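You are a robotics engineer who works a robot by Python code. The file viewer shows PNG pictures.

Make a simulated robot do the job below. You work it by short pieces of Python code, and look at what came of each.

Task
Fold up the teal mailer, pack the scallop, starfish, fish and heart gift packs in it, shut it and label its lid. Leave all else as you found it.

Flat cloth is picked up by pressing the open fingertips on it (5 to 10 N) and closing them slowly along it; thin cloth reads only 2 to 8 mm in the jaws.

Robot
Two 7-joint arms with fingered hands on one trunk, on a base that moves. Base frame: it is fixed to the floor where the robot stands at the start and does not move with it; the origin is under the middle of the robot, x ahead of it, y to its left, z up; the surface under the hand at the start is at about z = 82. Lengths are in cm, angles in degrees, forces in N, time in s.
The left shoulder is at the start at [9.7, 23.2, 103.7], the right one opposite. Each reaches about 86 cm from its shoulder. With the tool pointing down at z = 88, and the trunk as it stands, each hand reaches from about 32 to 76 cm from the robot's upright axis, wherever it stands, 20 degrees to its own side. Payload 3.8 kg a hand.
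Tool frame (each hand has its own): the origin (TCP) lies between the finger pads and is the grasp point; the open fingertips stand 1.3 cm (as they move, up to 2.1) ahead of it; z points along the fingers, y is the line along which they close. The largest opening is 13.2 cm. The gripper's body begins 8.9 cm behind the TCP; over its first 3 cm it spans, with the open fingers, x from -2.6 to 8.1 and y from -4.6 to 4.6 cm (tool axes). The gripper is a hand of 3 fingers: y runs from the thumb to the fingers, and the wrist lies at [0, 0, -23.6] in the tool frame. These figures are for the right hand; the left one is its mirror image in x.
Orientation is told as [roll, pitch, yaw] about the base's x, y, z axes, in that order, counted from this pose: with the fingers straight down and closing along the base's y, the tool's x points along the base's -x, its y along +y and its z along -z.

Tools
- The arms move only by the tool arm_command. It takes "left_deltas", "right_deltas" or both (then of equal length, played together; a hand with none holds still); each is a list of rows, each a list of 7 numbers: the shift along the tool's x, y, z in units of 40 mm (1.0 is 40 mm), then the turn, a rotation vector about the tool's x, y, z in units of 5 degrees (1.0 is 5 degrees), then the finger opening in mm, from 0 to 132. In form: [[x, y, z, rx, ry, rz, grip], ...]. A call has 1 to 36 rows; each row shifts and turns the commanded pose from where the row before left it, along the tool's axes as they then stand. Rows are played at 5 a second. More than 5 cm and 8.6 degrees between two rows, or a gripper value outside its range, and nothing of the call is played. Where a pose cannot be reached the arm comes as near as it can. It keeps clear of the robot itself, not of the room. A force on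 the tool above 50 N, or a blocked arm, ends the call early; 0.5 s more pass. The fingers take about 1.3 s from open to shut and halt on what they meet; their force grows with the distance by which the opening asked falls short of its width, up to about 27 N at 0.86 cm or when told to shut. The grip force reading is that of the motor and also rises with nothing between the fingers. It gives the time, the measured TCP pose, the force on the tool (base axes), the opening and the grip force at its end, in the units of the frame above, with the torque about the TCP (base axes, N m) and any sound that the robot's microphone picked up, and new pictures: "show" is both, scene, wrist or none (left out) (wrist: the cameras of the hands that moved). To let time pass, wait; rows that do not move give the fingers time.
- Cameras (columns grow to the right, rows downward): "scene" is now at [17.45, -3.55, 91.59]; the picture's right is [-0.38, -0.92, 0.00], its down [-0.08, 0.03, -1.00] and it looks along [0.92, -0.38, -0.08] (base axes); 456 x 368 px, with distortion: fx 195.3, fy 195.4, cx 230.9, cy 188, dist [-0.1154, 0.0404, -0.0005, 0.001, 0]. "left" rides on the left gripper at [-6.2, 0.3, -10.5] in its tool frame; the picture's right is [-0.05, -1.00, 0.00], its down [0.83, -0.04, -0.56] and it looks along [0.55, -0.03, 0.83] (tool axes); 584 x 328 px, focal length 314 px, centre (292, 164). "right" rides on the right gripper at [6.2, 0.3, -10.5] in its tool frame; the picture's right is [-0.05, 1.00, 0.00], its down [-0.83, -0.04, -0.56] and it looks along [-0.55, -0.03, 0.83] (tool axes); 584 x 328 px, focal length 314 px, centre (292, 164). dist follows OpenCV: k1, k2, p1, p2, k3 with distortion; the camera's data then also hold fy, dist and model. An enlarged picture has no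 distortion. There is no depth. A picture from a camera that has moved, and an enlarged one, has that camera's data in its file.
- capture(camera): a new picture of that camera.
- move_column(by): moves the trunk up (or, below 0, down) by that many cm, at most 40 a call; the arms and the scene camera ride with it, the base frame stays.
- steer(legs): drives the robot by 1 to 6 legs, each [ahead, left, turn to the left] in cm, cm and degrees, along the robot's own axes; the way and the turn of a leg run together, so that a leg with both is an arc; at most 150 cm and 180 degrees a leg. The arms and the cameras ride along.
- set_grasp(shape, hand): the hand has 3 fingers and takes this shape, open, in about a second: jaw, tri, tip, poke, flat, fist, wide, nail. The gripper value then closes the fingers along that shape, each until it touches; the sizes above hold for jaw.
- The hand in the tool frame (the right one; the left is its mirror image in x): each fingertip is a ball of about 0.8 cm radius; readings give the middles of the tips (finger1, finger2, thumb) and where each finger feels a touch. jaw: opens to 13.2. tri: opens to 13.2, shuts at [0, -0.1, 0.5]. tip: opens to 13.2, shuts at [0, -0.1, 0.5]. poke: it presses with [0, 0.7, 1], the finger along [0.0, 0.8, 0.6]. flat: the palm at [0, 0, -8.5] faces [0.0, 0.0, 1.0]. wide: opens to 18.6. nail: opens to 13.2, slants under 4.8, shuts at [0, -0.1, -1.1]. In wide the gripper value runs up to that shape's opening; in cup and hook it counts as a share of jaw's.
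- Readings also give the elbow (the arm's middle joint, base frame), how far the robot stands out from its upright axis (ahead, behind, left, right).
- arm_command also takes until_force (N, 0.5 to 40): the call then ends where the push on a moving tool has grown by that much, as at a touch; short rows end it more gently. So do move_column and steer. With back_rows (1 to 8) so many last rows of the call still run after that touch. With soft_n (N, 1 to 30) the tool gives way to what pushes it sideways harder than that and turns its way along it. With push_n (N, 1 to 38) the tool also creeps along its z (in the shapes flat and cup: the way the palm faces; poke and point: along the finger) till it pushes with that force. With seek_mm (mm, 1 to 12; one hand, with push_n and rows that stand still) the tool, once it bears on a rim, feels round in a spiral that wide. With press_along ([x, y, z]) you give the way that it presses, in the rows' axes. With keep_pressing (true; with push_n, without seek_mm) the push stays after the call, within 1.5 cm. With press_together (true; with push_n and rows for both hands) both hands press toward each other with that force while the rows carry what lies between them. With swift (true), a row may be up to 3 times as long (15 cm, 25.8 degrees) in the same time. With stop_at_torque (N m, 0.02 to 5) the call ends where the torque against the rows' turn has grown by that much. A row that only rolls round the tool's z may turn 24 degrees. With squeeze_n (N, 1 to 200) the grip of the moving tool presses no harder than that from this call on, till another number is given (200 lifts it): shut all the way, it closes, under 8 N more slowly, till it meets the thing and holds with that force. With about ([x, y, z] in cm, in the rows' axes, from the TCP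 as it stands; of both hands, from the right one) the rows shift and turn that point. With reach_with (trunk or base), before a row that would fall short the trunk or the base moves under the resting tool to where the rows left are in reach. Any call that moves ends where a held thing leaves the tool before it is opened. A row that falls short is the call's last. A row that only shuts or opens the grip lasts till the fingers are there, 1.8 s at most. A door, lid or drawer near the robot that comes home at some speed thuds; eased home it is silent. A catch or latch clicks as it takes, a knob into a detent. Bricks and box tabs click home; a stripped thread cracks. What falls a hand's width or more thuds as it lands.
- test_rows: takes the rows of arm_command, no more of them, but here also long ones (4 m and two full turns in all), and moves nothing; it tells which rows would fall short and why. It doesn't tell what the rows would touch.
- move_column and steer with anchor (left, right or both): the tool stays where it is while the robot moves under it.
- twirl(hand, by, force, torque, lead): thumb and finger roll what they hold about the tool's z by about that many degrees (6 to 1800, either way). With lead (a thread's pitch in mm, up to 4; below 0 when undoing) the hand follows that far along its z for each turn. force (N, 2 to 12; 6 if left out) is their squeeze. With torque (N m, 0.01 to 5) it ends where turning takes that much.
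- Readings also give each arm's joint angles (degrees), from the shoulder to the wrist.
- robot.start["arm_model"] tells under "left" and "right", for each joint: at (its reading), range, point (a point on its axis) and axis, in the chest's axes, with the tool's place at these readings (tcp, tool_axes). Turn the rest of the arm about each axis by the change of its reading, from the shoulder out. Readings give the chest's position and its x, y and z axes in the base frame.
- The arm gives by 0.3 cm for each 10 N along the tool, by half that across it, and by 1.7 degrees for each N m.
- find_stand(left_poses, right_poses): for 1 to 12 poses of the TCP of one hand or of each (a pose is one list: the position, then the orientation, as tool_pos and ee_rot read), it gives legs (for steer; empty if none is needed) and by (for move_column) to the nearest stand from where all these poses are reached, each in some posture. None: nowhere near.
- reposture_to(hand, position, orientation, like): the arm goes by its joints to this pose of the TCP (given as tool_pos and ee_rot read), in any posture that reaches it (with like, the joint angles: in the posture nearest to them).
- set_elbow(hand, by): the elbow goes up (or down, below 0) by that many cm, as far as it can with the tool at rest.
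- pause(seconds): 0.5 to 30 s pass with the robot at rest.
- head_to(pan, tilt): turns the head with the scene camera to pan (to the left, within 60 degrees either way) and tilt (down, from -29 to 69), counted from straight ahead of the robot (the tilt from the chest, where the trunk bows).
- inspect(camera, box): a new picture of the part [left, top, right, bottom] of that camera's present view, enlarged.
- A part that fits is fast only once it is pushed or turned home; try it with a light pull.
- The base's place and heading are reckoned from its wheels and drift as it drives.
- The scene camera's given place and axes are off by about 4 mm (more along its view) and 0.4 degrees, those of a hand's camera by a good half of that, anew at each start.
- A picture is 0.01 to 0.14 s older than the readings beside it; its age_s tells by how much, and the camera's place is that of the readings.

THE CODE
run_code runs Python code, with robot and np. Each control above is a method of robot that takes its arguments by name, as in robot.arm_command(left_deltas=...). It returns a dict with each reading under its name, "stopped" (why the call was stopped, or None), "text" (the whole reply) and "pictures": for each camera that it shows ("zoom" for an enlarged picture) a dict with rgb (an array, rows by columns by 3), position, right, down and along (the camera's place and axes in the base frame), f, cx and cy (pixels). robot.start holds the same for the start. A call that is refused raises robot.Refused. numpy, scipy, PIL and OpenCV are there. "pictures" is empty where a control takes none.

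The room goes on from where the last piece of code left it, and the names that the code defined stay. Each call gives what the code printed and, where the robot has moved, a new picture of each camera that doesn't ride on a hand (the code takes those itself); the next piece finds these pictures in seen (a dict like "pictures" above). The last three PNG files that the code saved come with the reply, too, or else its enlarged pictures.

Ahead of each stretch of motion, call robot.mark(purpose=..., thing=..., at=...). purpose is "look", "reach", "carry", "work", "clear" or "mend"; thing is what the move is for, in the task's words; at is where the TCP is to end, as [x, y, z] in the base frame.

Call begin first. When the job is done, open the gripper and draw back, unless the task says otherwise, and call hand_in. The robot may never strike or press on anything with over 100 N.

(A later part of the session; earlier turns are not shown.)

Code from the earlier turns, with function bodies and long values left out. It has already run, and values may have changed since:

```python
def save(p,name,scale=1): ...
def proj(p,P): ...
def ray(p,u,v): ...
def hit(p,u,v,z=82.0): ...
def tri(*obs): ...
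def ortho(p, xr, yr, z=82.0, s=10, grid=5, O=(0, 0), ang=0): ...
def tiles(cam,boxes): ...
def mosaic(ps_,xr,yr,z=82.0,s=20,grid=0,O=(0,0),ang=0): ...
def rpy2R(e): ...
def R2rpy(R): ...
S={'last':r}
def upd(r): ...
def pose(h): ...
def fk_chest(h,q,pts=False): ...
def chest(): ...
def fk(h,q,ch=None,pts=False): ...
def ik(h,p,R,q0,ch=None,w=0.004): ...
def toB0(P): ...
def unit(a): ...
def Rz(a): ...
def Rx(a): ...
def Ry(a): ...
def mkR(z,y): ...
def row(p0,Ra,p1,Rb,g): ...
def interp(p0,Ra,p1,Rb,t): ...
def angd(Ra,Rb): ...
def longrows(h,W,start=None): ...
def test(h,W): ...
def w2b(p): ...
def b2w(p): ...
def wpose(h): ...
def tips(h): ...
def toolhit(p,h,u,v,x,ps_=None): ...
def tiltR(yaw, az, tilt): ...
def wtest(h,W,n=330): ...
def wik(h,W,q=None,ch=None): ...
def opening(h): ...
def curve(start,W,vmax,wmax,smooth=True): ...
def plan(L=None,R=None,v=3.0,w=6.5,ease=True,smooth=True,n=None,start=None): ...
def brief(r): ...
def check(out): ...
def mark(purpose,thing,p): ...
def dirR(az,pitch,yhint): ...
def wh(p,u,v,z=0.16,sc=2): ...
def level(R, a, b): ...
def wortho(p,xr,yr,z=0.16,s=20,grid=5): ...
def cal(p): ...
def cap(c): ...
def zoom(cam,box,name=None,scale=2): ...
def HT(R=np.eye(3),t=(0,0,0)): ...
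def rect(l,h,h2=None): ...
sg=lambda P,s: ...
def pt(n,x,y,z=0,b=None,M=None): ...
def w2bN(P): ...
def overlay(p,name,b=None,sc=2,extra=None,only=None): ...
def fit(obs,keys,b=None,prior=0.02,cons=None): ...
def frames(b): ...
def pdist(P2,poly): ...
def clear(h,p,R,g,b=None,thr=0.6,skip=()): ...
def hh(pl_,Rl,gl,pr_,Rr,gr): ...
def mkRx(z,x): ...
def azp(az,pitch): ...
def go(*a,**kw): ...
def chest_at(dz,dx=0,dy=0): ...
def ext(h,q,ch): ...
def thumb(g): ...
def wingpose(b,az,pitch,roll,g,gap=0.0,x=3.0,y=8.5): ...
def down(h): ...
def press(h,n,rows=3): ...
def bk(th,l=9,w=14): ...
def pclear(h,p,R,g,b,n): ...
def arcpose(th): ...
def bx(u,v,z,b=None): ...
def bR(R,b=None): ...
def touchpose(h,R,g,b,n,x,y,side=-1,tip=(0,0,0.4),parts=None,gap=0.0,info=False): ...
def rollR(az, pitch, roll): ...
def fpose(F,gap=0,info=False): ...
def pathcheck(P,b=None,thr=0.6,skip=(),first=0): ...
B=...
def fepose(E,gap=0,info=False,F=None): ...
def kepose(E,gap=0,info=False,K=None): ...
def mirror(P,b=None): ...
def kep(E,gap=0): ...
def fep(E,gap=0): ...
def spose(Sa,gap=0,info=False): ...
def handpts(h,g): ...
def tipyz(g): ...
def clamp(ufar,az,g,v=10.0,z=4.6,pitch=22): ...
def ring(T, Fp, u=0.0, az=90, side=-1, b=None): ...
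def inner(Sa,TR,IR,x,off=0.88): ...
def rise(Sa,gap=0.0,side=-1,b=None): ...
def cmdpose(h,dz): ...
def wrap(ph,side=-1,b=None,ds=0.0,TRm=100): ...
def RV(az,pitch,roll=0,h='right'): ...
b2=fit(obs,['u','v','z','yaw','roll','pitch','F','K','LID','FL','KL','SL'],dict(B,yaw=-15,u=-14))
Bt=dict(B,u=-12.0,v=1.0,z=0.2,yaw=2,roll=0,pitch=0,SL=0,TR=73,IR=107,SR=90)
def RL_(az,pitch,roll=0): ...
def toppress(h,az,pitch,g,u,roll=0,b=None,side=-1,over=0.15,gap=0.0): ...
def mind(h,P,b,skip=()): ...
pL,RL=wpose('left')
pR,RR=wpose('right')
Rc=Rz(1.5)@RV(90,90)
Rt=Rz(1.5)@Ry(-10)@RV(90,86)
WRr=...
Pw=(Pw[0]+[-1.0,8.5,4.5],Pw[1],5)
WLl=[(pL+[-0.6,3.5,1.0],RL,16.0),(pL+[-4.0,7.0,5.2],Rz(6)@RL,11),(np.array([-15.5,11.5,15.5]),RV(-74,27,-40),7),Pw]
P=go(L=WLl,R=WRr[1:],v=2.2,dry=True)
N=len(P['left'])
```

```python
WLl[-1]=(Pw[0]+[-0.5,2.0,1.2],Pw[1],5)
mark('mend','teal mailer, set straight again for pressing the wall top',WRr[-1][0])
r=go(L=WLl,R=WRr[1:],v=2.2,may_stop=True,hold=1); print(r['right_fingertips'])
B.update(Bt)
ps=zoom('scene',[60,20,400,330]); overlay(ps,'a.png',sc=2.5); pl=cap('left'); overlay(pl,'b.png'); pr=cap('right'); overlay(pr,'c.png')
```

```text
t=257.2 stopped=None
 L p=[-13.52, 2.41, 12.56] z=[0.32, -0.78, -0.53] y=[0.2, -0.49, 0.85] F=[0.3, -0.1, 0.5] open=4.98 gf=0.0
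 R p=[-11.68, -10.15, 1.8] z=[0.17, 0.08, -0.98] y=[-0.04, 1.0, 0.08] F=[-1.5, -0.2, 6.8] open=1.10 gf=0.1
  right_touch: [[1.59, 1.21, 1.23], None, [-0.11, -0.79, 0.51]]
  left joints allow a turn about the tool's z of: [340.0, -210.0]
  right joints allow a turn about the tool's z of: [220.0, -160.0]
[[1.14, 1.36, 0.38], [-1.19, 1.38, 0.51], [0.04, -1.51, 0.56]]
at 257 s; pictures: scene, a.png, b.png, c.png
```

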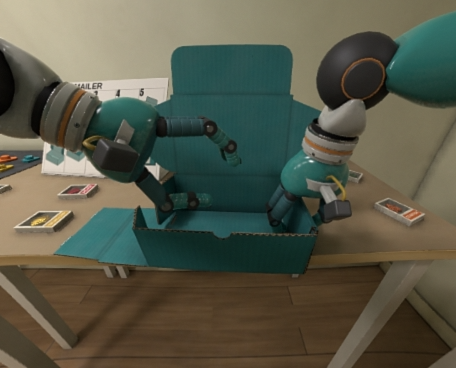

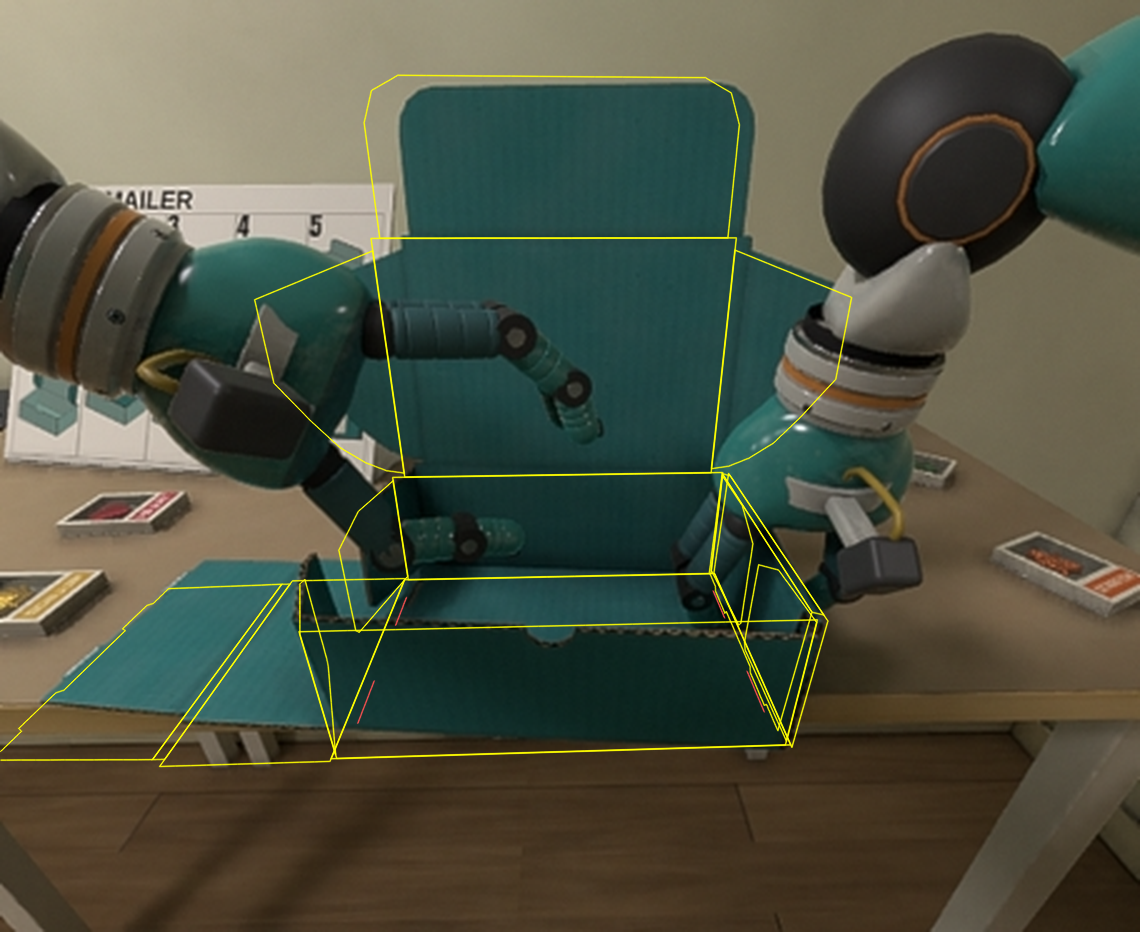

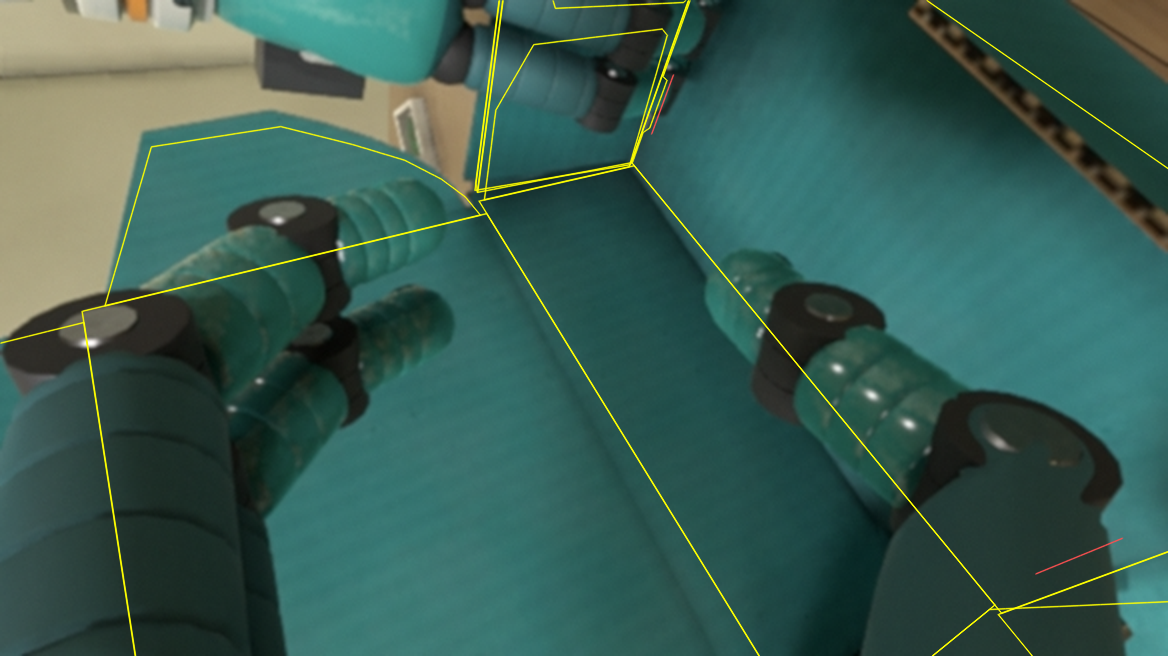

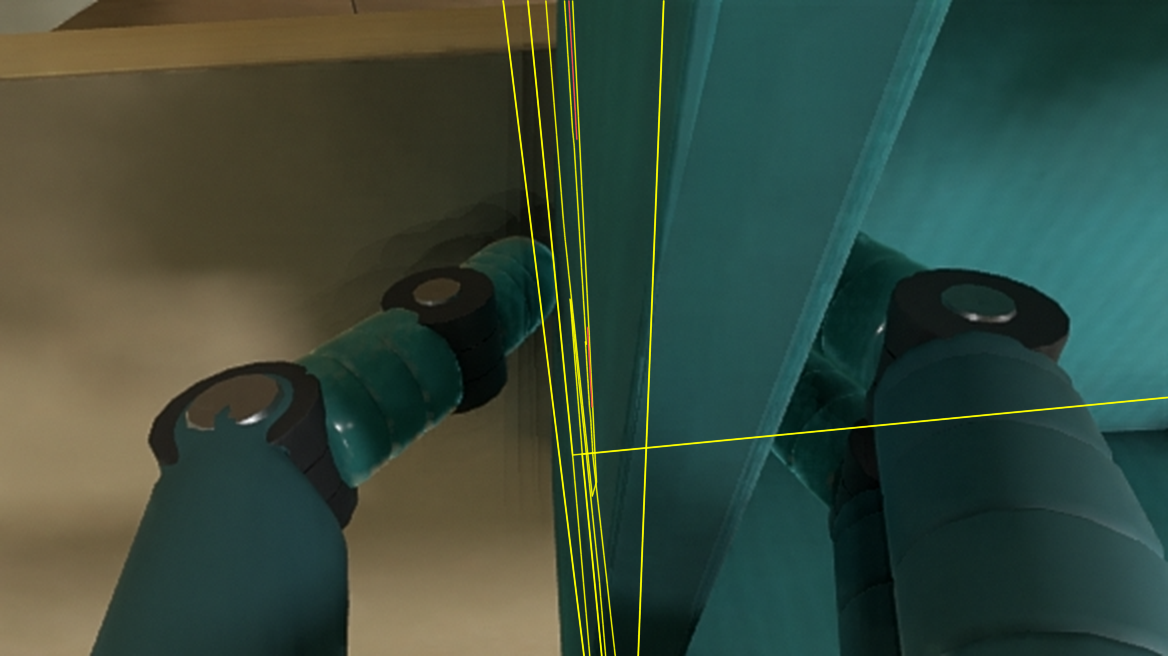

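```python
pz1=zoom('left',[290,0,390,100],'a.png',1.8)
pa=zoom('scene',[120,170,340,290],'b.png',3)
pz3=zoom('scene',[265,195,335,250],'c.png',2.3)
```

```text
at 257 s; pictures: a.png, b.png, c.png
```

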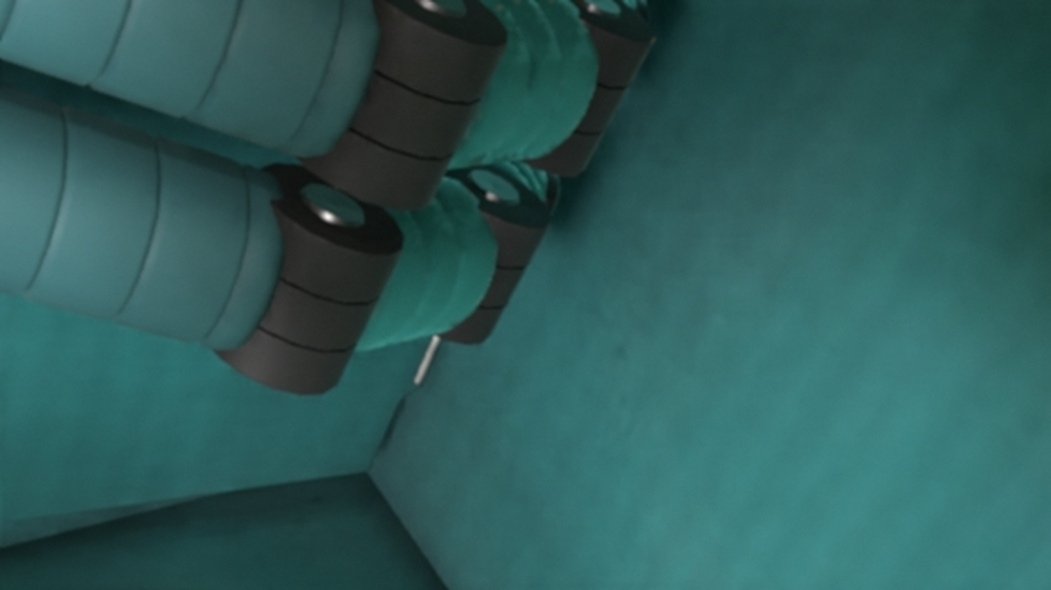

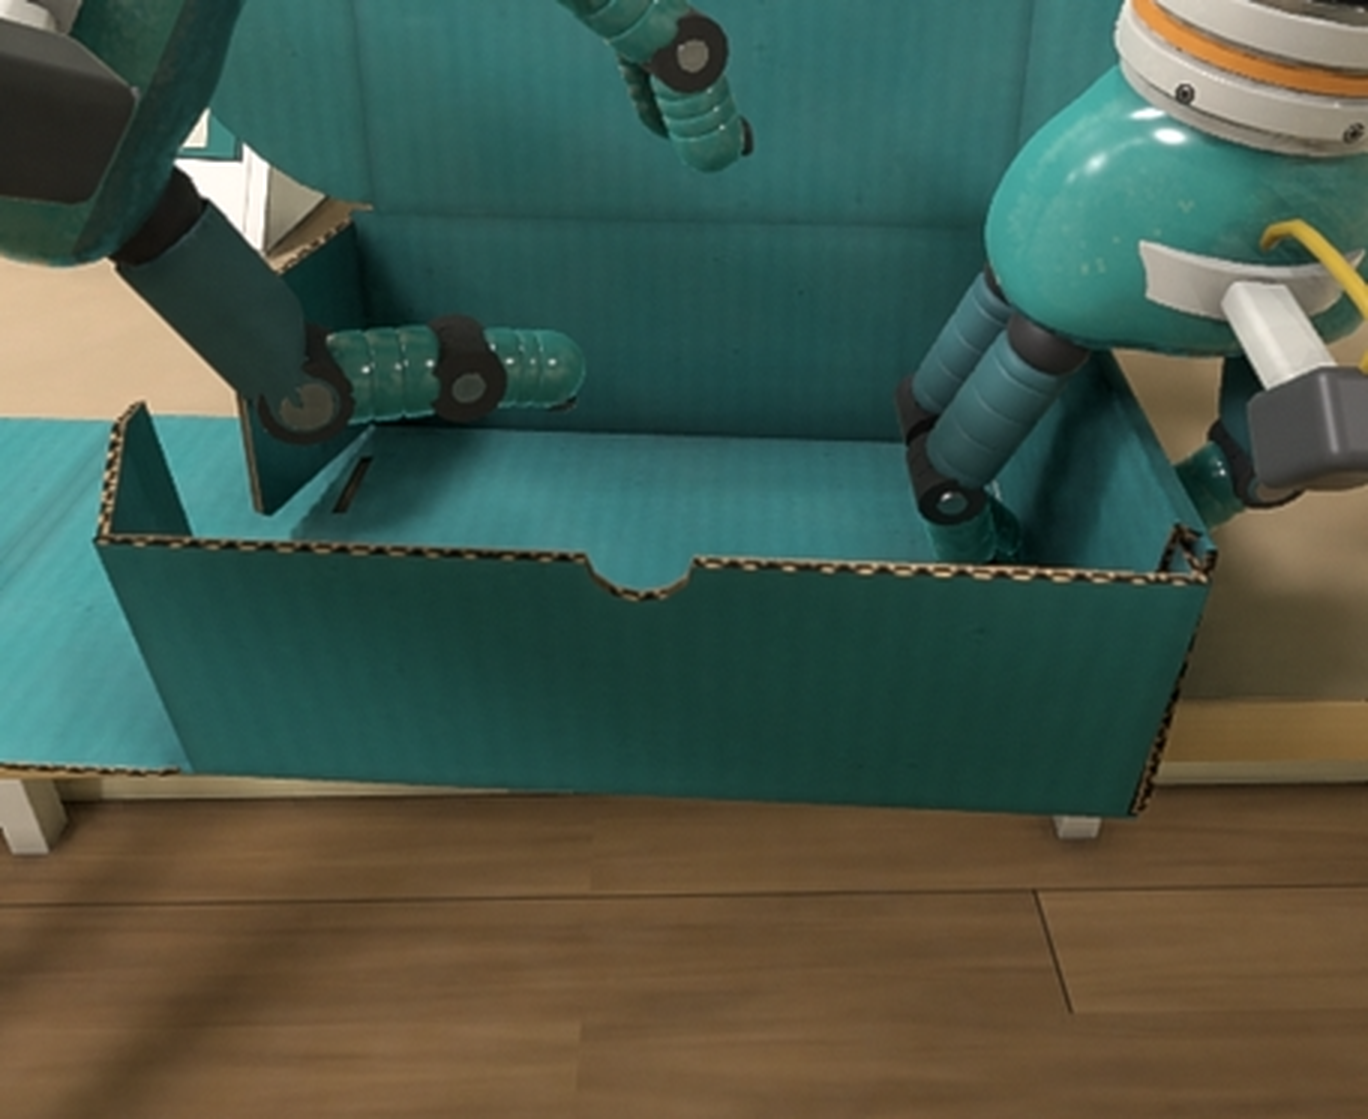

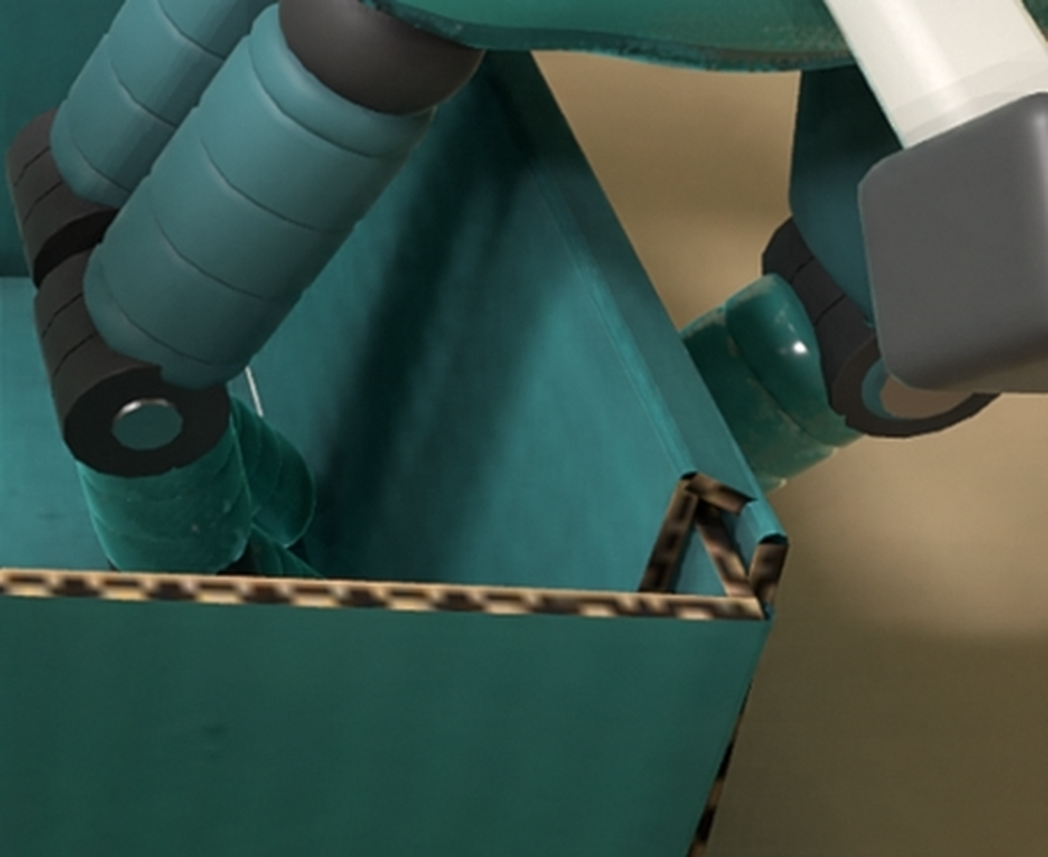

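```python
obs=[(pa,3,[('F',8.1,11.5,1208,581),('F',0,11.5,1135,815),('F',8.1,-11.5,96,541),('F',0,-11.5,189,771),('K',0,11.37,371,425),('K',8.2,11.37,354,211),('KL',7,-0.65,260,510),('FL',7,6.4,141,403),('base',5.4,11.05,365,458),('base',2.4,11.05,340,512)]),
(ps,2.5,[('LID',14.65,10.55,403,236),('LID',14.65,-10.55,751,236),('IL',8,7,40,701),('IL',8,-7,204,562)])]
b2=fit(obs,['u','v','yaw','F','K','LID','FL','KL'],dict(B,yaw=-3,u=-11))
overlay(pa,'a.png',b2,3); overlay(pl,'b.png',b2); overlay(pr,'c.png',b2)
print(Rz(-b2['yaw'])@(wpose('right')[0]-[b2['u'],b2['v'],0]), [Rz(-b2['yaw'])@(t-[b2['u'],b2['v'],0]) for t in tips('right')])
```

```text
{'u': -11.14, 'v': 0.83, 'yaw': -3.08, 'F': 84.06, 'K': 82.74, 'LID': 1.9, 'FL': 67.92, 'KL': 78.69} res [0.03 0.26 0.02 0.07 0.16 0.04 0.01 0.01 0.12 0.14 0.13 0.15 0.24 0.21]
[  0.04574059 -10.99288544   1.8       ] [array([-1.14165212, -9.70210276,  1.33354678]), array([ 1.16514072, -9.47939067,  1.60796634]), array([  0.24373474, -12.44402732,   1.12896678])]
at 257 s; pictures: a.png, b.png, c.png
```

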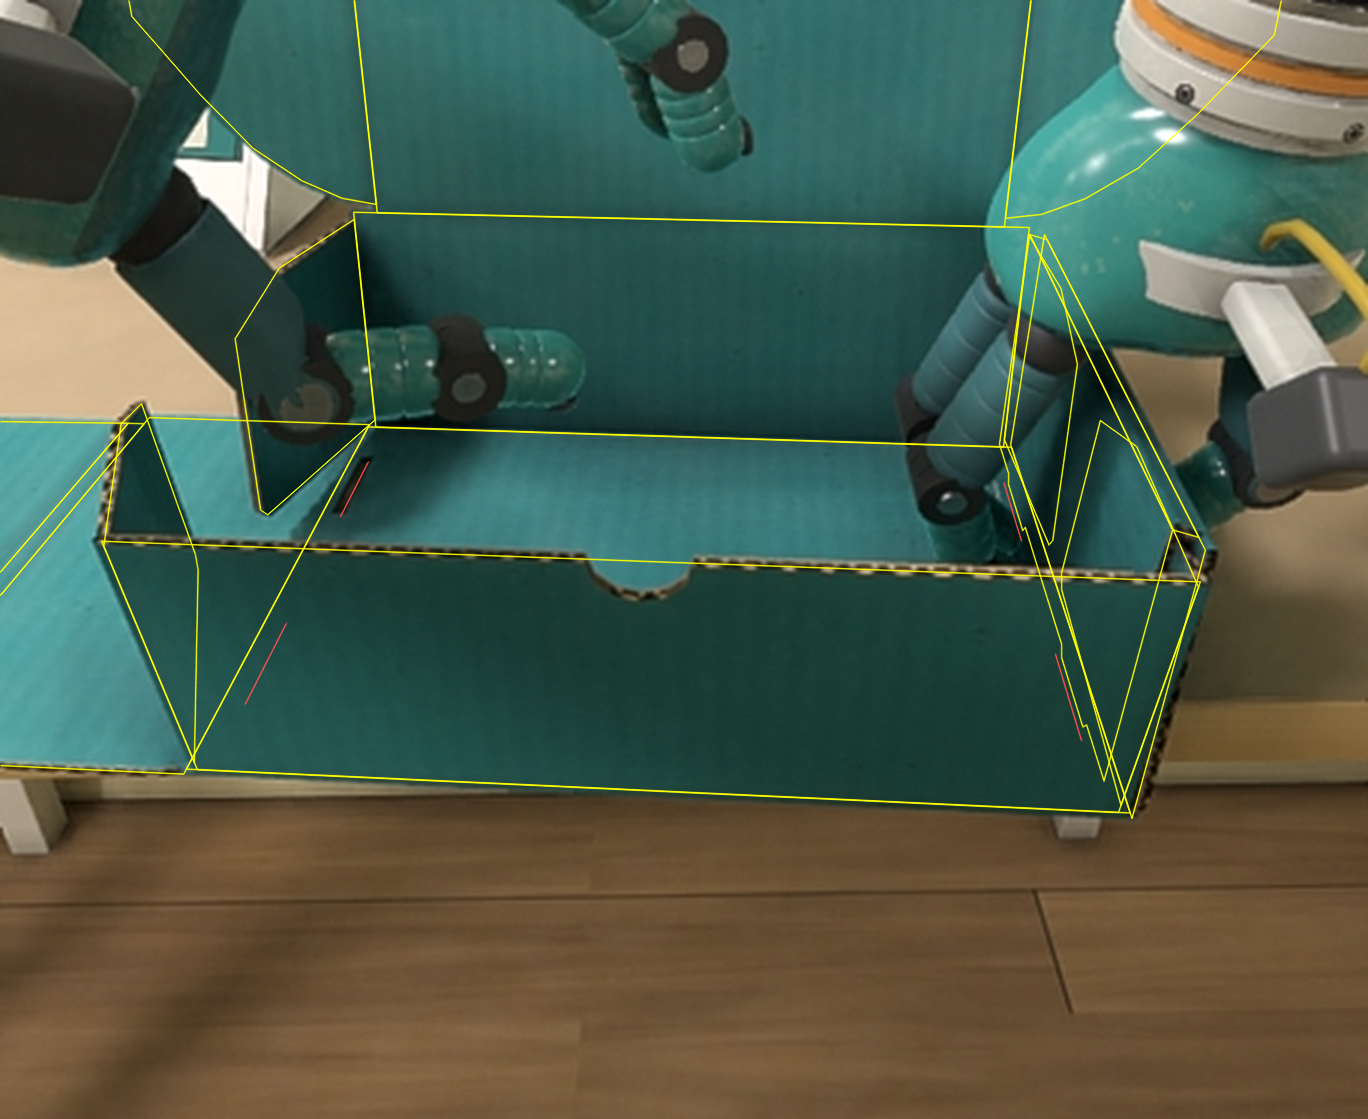

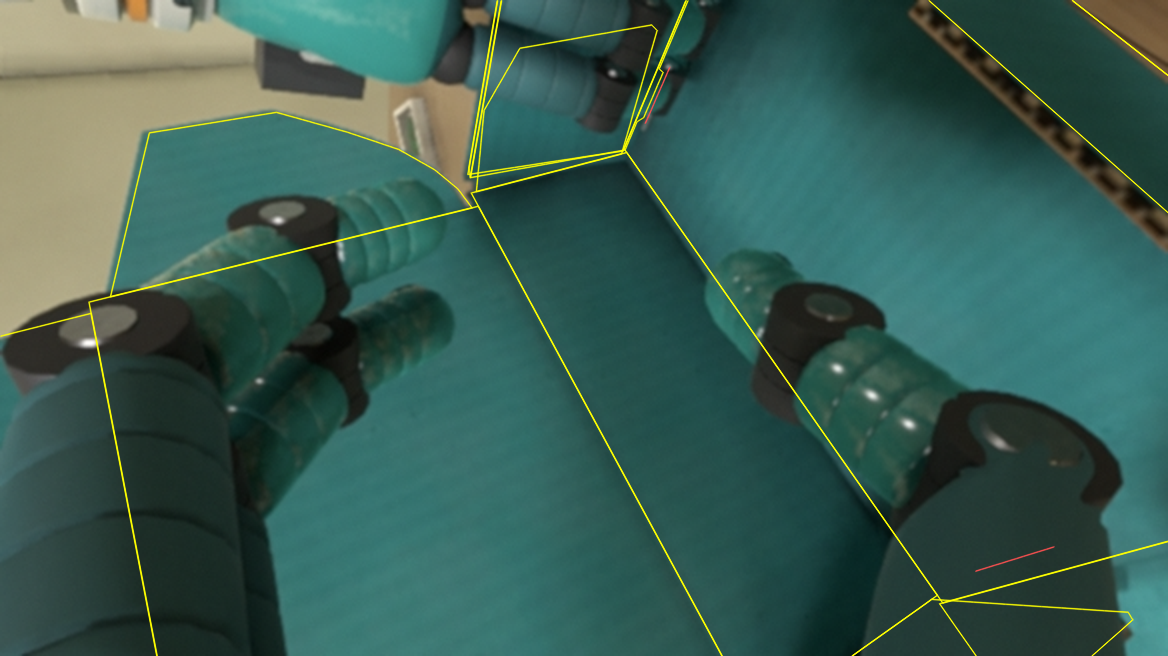

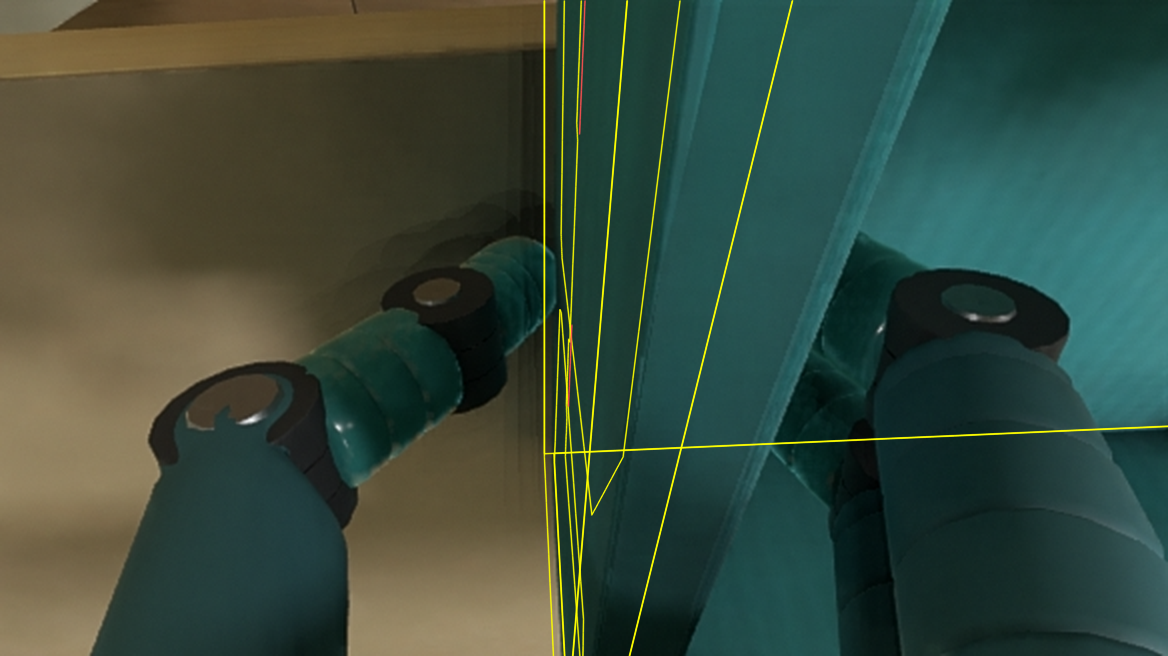

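```python
B.update(b2); pR,RR=wpose('right')
for az,pi,g,u in ((-80,27,6,4.9),(-80,30,6,4.9),(-78,27,6,5.0),(-82,30,6,4.8)):
    P=toppress('left',az,pi,g,u,over=0.3); print(az,pi,g,u,clear('left',*P,B,1.5),hh(*P,pR,RR,1.0))
Pp=toppress('left',-80,28,6,4.95,over=0.3,gap=0.9)
Pm=(Pp[0]+Rz(B['yaw'])@np.array([-0.6,4.5,1.6]),Pp[1],6)
P=go(L=[Pm,Pp],v=2.0,dry=True); pathcheck(P,thr=0.8); print([hh(*a,pR,RR,1.0)[0] for a in P['left']])
```

```text
-80 27 6 4.9 LID:body+ 1.0 KR:f1T- 0.3 SR:f1T+ 0.2 TR:f2T- 0.0 IR:f2T+ 0.0 (np.float64(1.6), 'f1m', 'f2p')
-80 30 6 4.9 LID:body+ 1.1 KR:f1T- 0.3 SR:f1T+ 0.2 TR:f2T- 0.0 IR:f2T+ 0.0 (np.float64(1.7), 'f1m', 'f2p')
-78 27 6 5.0 LID:body+ 1.4 KR:f1T- 0.3 WR:f2T+ 1.5 SR:f1T+ 0.2 TR:f2T- 0.0 IR:f2T+ 0.0 (np.float64(1.6), 'f1m', 'f2p')
-82 30 6 4.8 LID:body+ 0.6 KR:f1T- 0.3 SR:f1T+ 0.2 TR:f2T- 0.0 IR:f2T+ 0.0 (np.float64(1.7), 'f1m', 'f2p')
rows 9 test: every row is in reach
left 
[np.float64(5.3), np.float64(4.6), np.float64(3.9), np.float64(3.3), np.float64(2.7), np.float64(2.2), np.float64(2.0), np.float64(1.8), np.float64(1.6)]
at 257 s; pictures: scene
```

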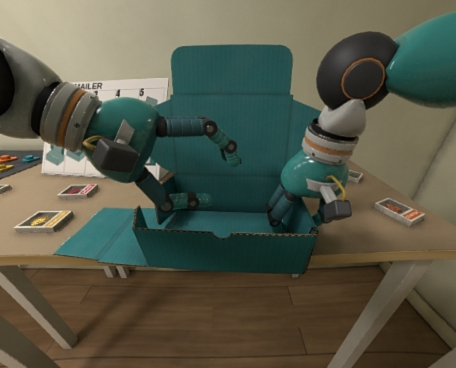

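```python
Pp=toppress('left',-79,28,6,4.8,over=0.3,gap=0.8)
Pm=(Pp[0]+Rz(B['yaw'])@np.array([-0.6,4.5,1.6]),Pp[1],6)
mark('reach','top of the right inner wall of the teal mailer',Pp[0])
out,P=plan(L=[Pm,Pp],v=2.0); N=len(out['left_deltas'])
r=upd(robot.arm_command(left_deltas=out['left_deltas'],right_deltas=[[0,0,0,0,0,0,5]]*N)); S['g'].update(left=6,right=0.5); brief(r); print(r['right_fingertips'])
pl=cap('left'); save(pl,'a.png',2); pr=cap('right'); save(pr,'b.png',2); pz3=zoom('scene',[235,160,345,250],'c.png',2.3)
```

```text
t=259.4 stopped=None
 L p=[-7.19, -8.47, 7.22] z=[0.13, -0.87, -0.47] y=[0.07, -0.47, 0.88] F=[-0.2, -0.8, 0.6] open=5.94 gf=0.1
 R p=[-11.5, -10.16, 1.73] z=[0.17, 0.08, -0.98] y=[-0.04, 1.0, 0.07] F=[-0.7, -1.1, 3.4] open=0.97 gf=14.7
  right_touch: [[1.34, 0.85, 0.85], [-1.09, 0.41, 0.38], [0.0, -0.5, 0.38]]
  left joints allow a turn about the tool's z of: [300.0, -140.0]
  right joints allow a turn about the tool's z of: [220.0, -160.0]
[[1.2, 1.07, 0.28], [-1.16, 0.97, 0.44], [0.03, -1.11, 0.32]]
at 259 s; pictures: scene, a.png, b.png, c.png
```

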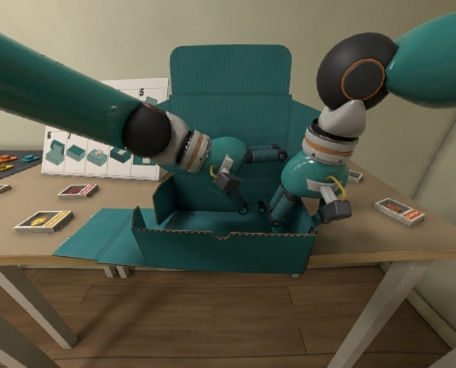

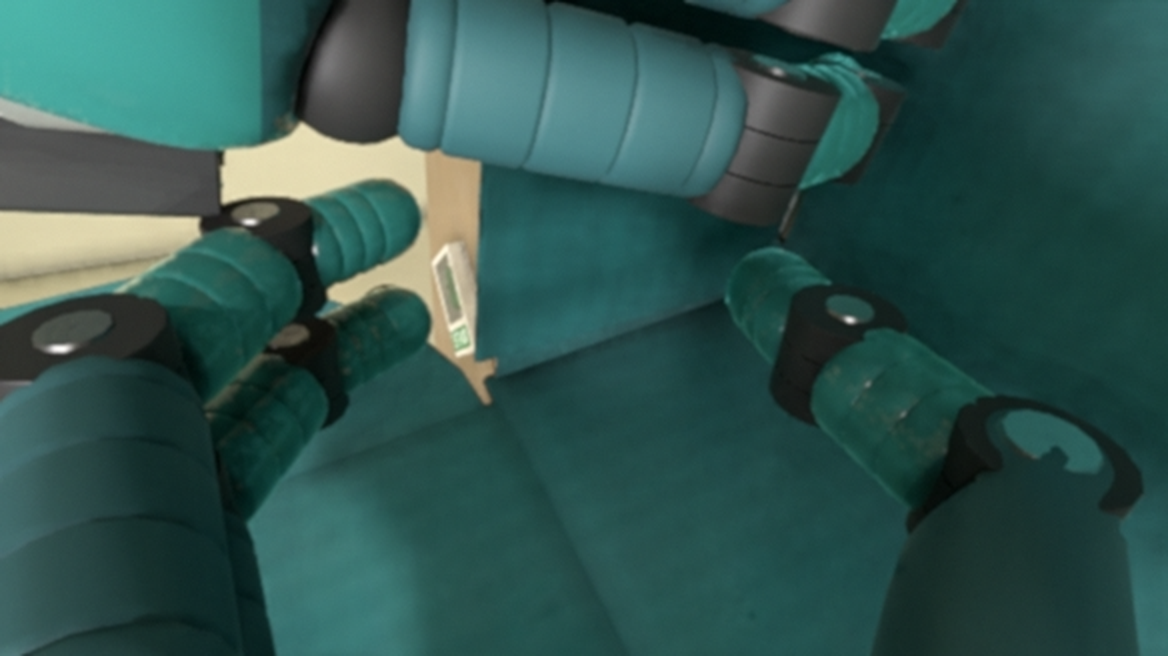

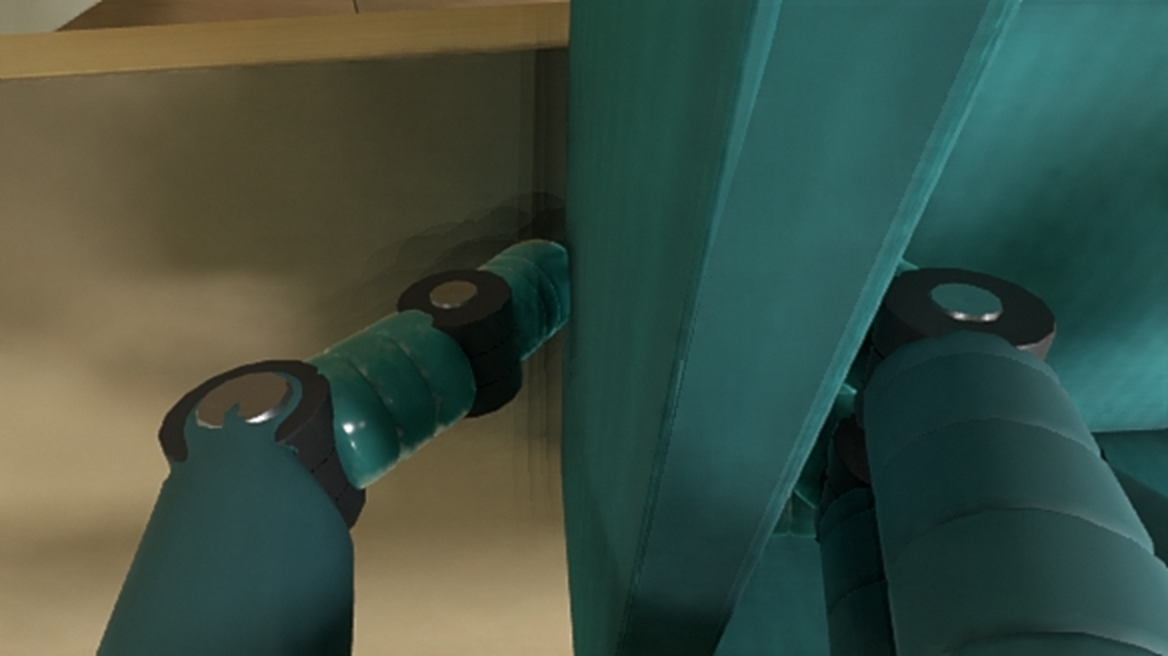

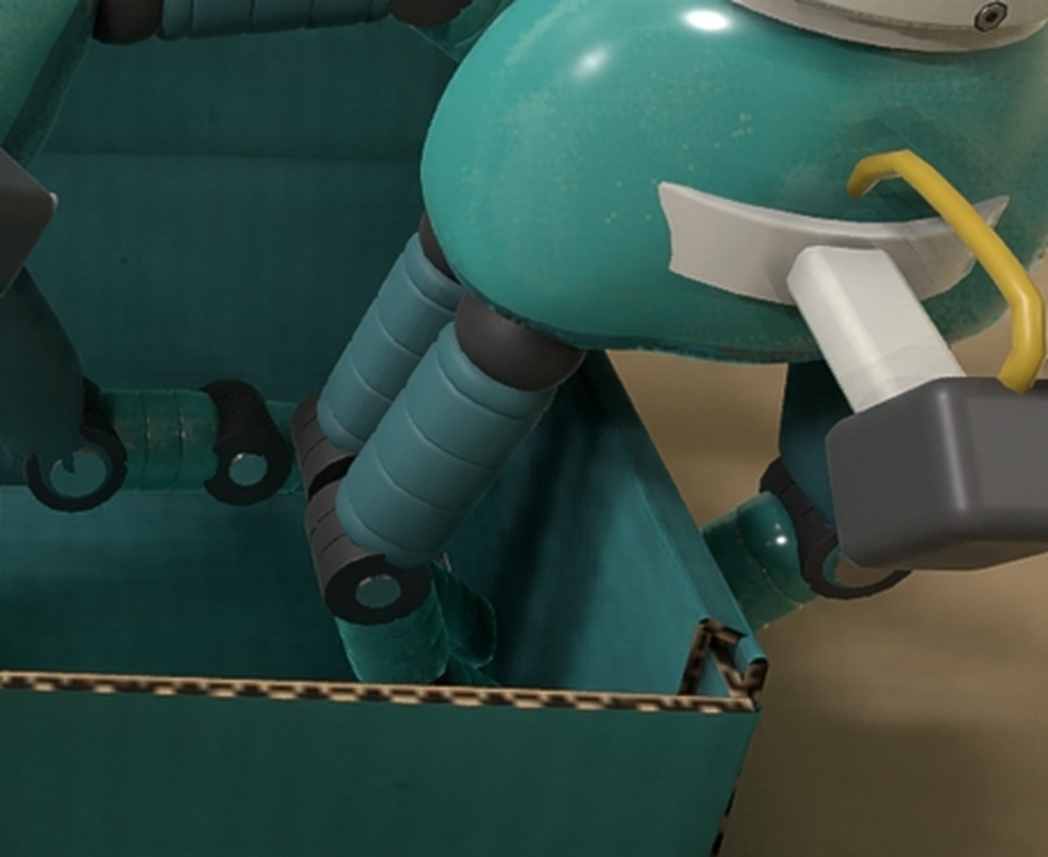

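```python
def snd(r): return [l for l in r['text'].split('\n') if any(w in l.lower() for w in ('sound','click','heard','thud','crack'))]
pL,RL=wpose('left'); d=RL.T@np.array([0,0.3,-0.5])/4
mark('work','top of the right inner wall of the teal mailer',pL+[0,0.3,-1.2])
r=upd(robot.arm_command(left_deltas=[[*d,0,0,0,60]]+[[0,0,0,0,0,0,60]]*8,push_n=22,press_along=down('left'))); brief(r); print(r['left_fingertips'],snd(r))
pl=cap('left'); save(pl,'a.png',2); pz1=zoom('left',[340,70,440,170],'b.png',1.8); pz3=zoom('scene',[265,195,335,250],'c.png',2.3)
```

```text
t=261.7 stopped=None
 L p=[-7.29, -8.67, 4.48] z=[0.12, -0.88, -0.46] y=[0.06, -0.46, 0.89] F=[1.1, -7.8, 11.9] open=6.22 gf=15.3
 R p=[-11.51, -10.16, 1.73] z=[0.17, 0.08, -0.98] y=[-0.04, 1.0, 0.08] F=[1.7, -0.5, 5.4] open=0.96 gf=14.4
  left_mean force: [-0.78, -2.14, 12.51]
  left_touch: [[-1.11, 4.23, -0.11], [1.21, 4.41, 0.24], None]
  right_mean force: [0.36, -0.87, 4.88]
  right_touch: [[1.43, 0.77, 0.81], [-1.09, 0.33, 0.4], [-0.02, -0.44, 0.43]]
  left joints allow a turn about the tool's z of: [300.0, -140.0]
[[-1.22, 4.42, 0.44], [1.24, 4.7, 0.57], [0.0, -3.2, 0.35]] []
at 262 s; pictures: scene, a.png, b.png, c.png
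```

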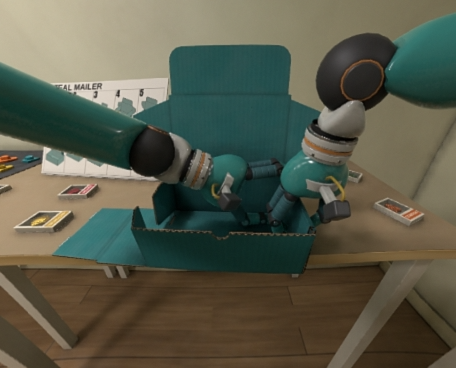

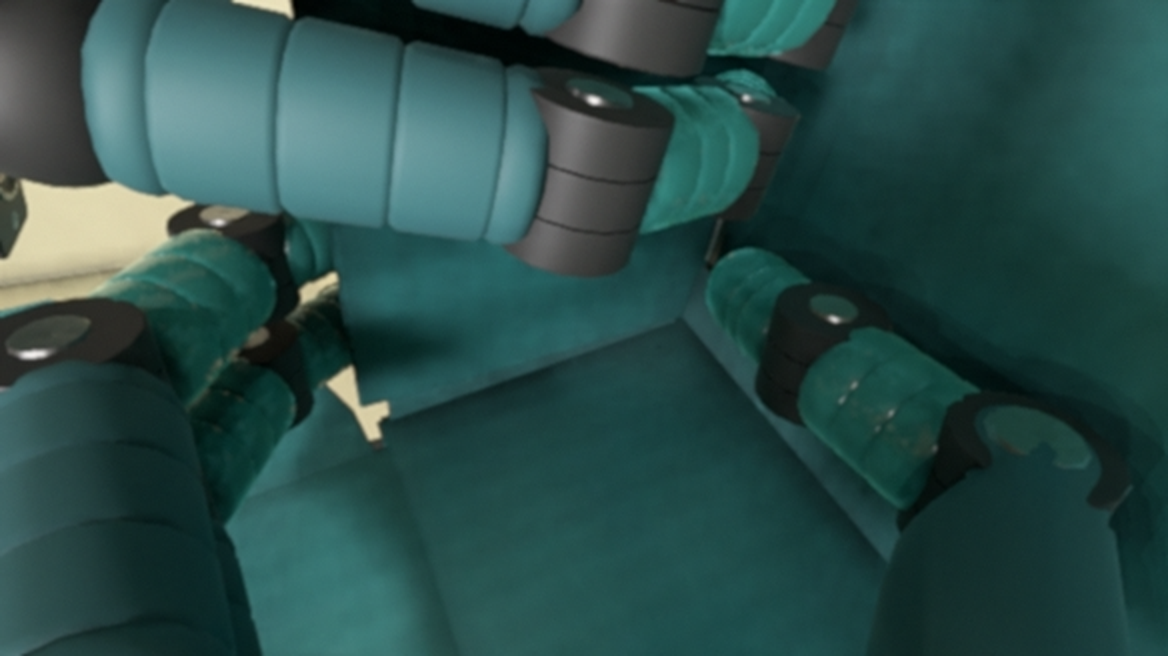

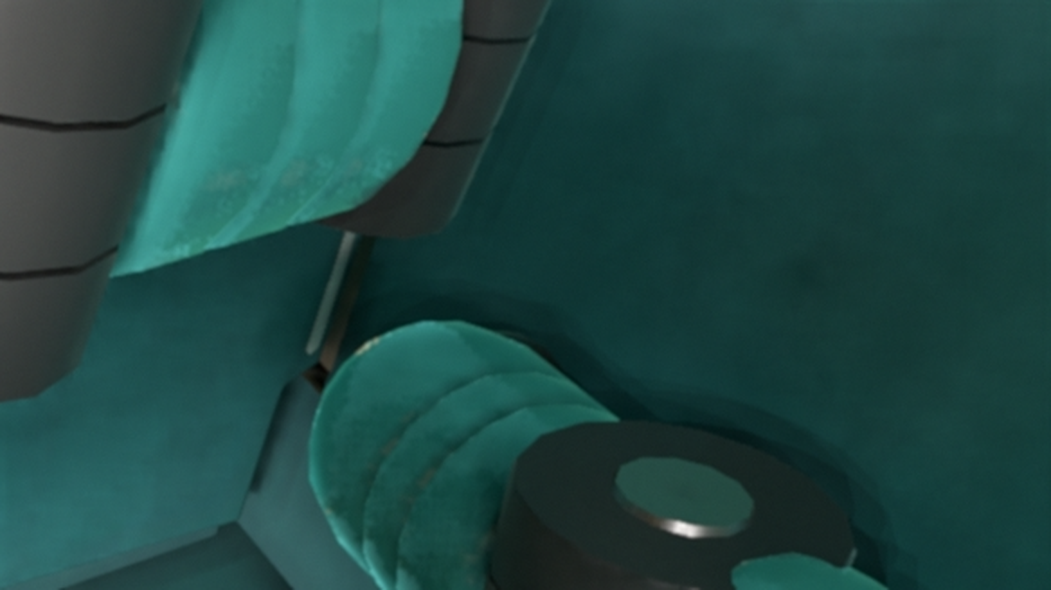

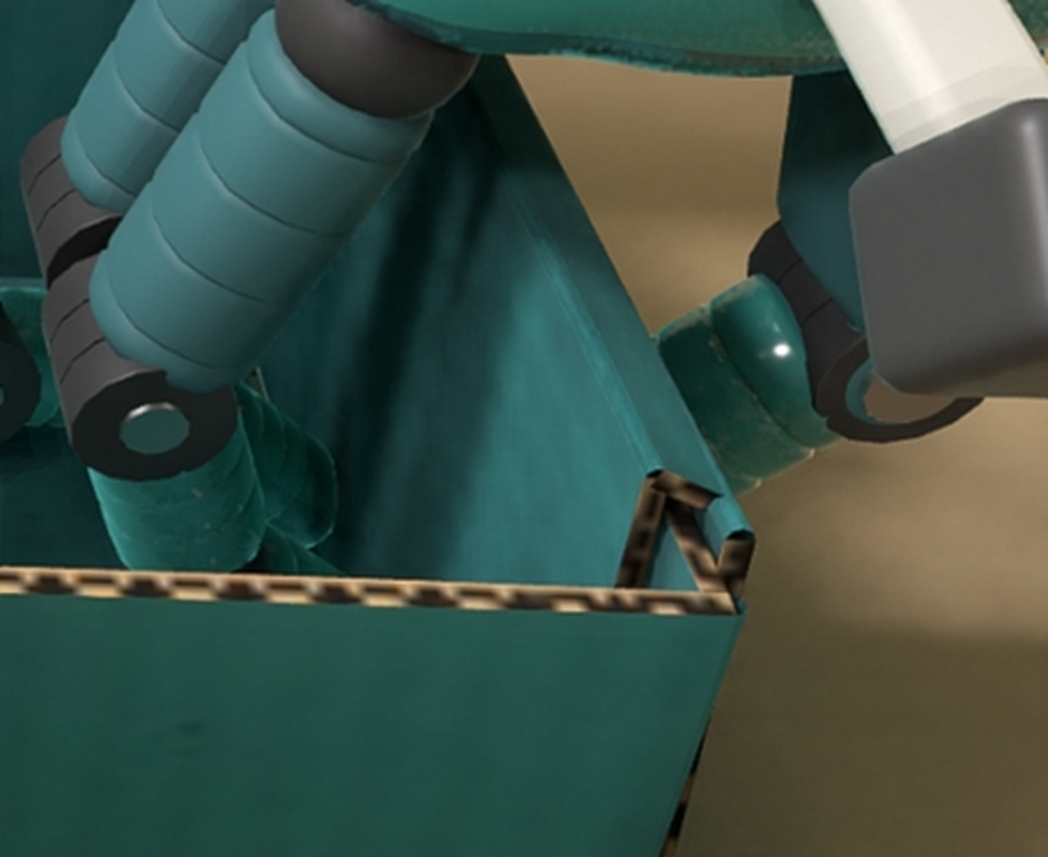

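```python
B.update(v=0.98)
def backpress(az,pitch,u,gap=0.0,side=-1,b=None,ahead=1.0):
    # shut hand, thumb below: the back of the thumb's last link lies on the inner top corner
    b=b or B; R=bR(RV(az,pitch),b); a=np.array([0,-0.9,0.4]); j=np.array([0,-2.15,-1.4]); q=a+unit(j-a)*ahead
    c=bx(u,side*10.85,0.2+8.52+0.9+gap,b)
    return c-R@q,R,0.0
pL,RL=wpose('left'); pR,RR=wpose('right')
Pb=backpress(-80,38,4.6,0.5); print(np.round(Pb[0],2),clear('left',*Pb,B,1.5),hh(*Pb,pR,RR,1.0))
W1=[(pL+[0,0.5,3.0],RL,6.0),(np.array([-7.3,-7.6,10.6]),bR(RV(-80,33)),2.0),(Pb[0]+[0,1.2,0.9],Pb[1],0),Pb]
st={'left':(pL+[0,0.15,-0.3],RL,6.0)}
P=go(L=W1,v=1.3,dry=True,start=st); pathcheck(P,thr=0.6); print([float(hh(*a,pR,RR,1.0)[0]) for a in P['left']])
```

```text
[ -6.98 -11.33  11.02] LID:body+ 1.1 KR:thd+ 1.1 SR:thd+ 1.0 TR:thd- 0.8 IR:thd- 0.8 (np.float64(-0.8), 'f1m', 'body')
rows 10 test: every row is in reach
left 
left 0 [-7.3 -8.5  4.7] base:thT+ -0.0 KR:f1d+ -0.8 SR:f1T- -0.8 TR:f1d+ -0.8 IR:f1d- -0.8 table:thT 0.2
left 1 [-7.3 -8.4  5.8] KR:f1T- -0.1 SR:f1T+ -0.3 TR:f2T- -0.5 IR:f2T+ -0.5
[1.0, 1.2, 1.3, 1.2, 1.3, 1.4, 0.5, -0.4, -0.7, -0.8]
at 262 s; pictures: scene
```

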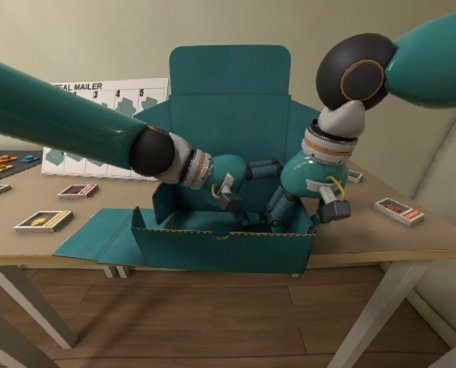

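```python
_handpts=handpts
def handpts(h,g):
    nm,P,rd=_handpts(h,g); m=1 if h=='right' else -1
    k=[i for i in range(len(nm)) if not (nm[i]=='body' and abs(P[i][0]+3.8*m)<1e-6)]
    ex=[(-3.35*m,0,z) for z in (-10.4,-11.6,-12.8,-14)]
    return [nm[i] for i in k]+['bar']*4+['body'],np.vstack([P[k],ex,[(0,0,-14.6)]]),np.r_[rd[k],[0.9]*4,3.5]
best=[]
for az in (-84,-80,-76,-72,-68):
    for pitch in (28,34,40):
        for u in (4.6,5.0,5.4,5.8,6.2):
            P=backpress(az,pitch,u,-0.4); a=mind('left',P,B,('SR','TR','IR','KR','table')); c=hh(*P,pR,RR,1.0)
            best.append((round(float(min(a[0],c[0])),1),az,pitch,u,a,c))
best.sort(key=lambda x:-x[0])
for x in best[:12]: print(x)
```

```text
(0.7, -80, 28, 5.4, (0.8, 'WR:f2T+'), (np.float64(0.7), 'f1d', 'bar'))
(0.7, -80, 34, 5.4, (0.8, 'LID:bar+'), (np.float64(0.7), 'f1d', 'bar'))
(0.7, -80, 40, 5.4, (0.7, 'WR:f2T+'), (np.float64(0.8), 'f1m', 'bar'))
(0.7, -76, 28, 5.4, (0.7, 'WR:f2T+'), (np.float64(0.7), 'f1d', 'bar'))
(0.7, -76, 34, 5.4, (0.7, 'WR:f2T+'), (np.float64(0.8), 'f1m', 'bar'))
(0.7, -72, 28, 5.4, (0.7, 'WR:f2T+'), (np.float64(0.8), 'f1m', 'bar'))
(0.6, -68, 28, 5.4, (0.6, 'WR:f2T+'), (np.float64(0.6), 'cam', 'body'))
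(0.5, -76, 40, 5.0, (1.0, 'WR:f2T+'), (np.float64(0.5), 'f1m', 'bar'))
(0.5, -76, 40, 5.4, (0.6, 'WR:f2T+'), (np.float64(0.5), 'cam', 'body'))
(0.5, -72, 34, 5.0, (1.0, 'WR:f2T+'), (np.float64(0.5), 'f1m', 'bar'))
(0.5, -72, 34, 5.4, (0.6, 'WR:f2T+'), (np.float64(0.5), 'cam', 'body'))
(0.4, -84, 40, 5.0, (0.7, 'LID:bar+'), (np.float64(0.4), 'f1m', 'bar'))
at 262 s; pictures: none, as the robot has not moved
```

```python
Pb=backpress(-78,35,5.4,0.5)
W1=[(pL+[0.1,0.5,3.0],RL,6.0),(np.array([-6.7,-7.6,10.6]),bR(RV(-78,32)),2.0),(Pb[0]+[-0.1,1.2,0.9],Pb[1],0),Pb]
P=go(L=W1,v=1.3,dry=True,start=st); pathcheck(P,thr=0.6,first=2); print([float(hh(*a,pR,RR,1.0)[0]) for a in P['left']])
mark('mend','top of the right inner wall of the teal mailer',Pb[0])
r=go(L=W1,v=1.3,start=st,may_stop=True,hold=2); print(r['left_fingertips'],np.round(tips('left'),2),Pb[0])
pl=cap('left'); overlay(pl,'a.png'); pz3=zoom('scene',[235,130,345,250],'c.png',2.3)
```

```text
rows 10 test: every row is in reach
left 
[1.0, 1.2, 0.8, 0.7, 1.0, 1.3, 1.0, 0.9, 0.9, 0.9]
t=264.6 stopped=None
 L p=[-6.14, -10.93, 10.9] z=[0.13, -0.81, -0.58] y=[0.09, -0.57, 0.82] F=[0.4, 0.1, 0.6] open=0.00 gf=26.6
 R p=[-11.44, -10.11, 1.7] z=[0.17, 0.08, -0.98] y=[-0.04, 1.0, 0.07] F=[-0.1, 2.0, 4.3] open=0.94 gf=13.7
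  left_mean force: [0.05, 0.11, -0.14]
  right_mean force: [0.73, 1.47, 4.09]
  right_touch: [[1.36, 0.86, 0.68], [-1.08, 0.77, 0.62], [-0.06, -0.3, 0.27]]
  left joints allow a turn about the tool's z of: [320.0, -130.0]
[[-1.11, 0.22, 0.4], [1.23, 0.22, 0.43], [0.0, -0.22, 0.19]] [[ -7.16 -11.56  10.85]
 [ -4.85 -11.21  10.83]
 [ -6.13 -10.96  10.61]] [ -6.1431471  -11.31821082  11.08278985]
at 266 s; pictures: scene, a.png, c.png
```

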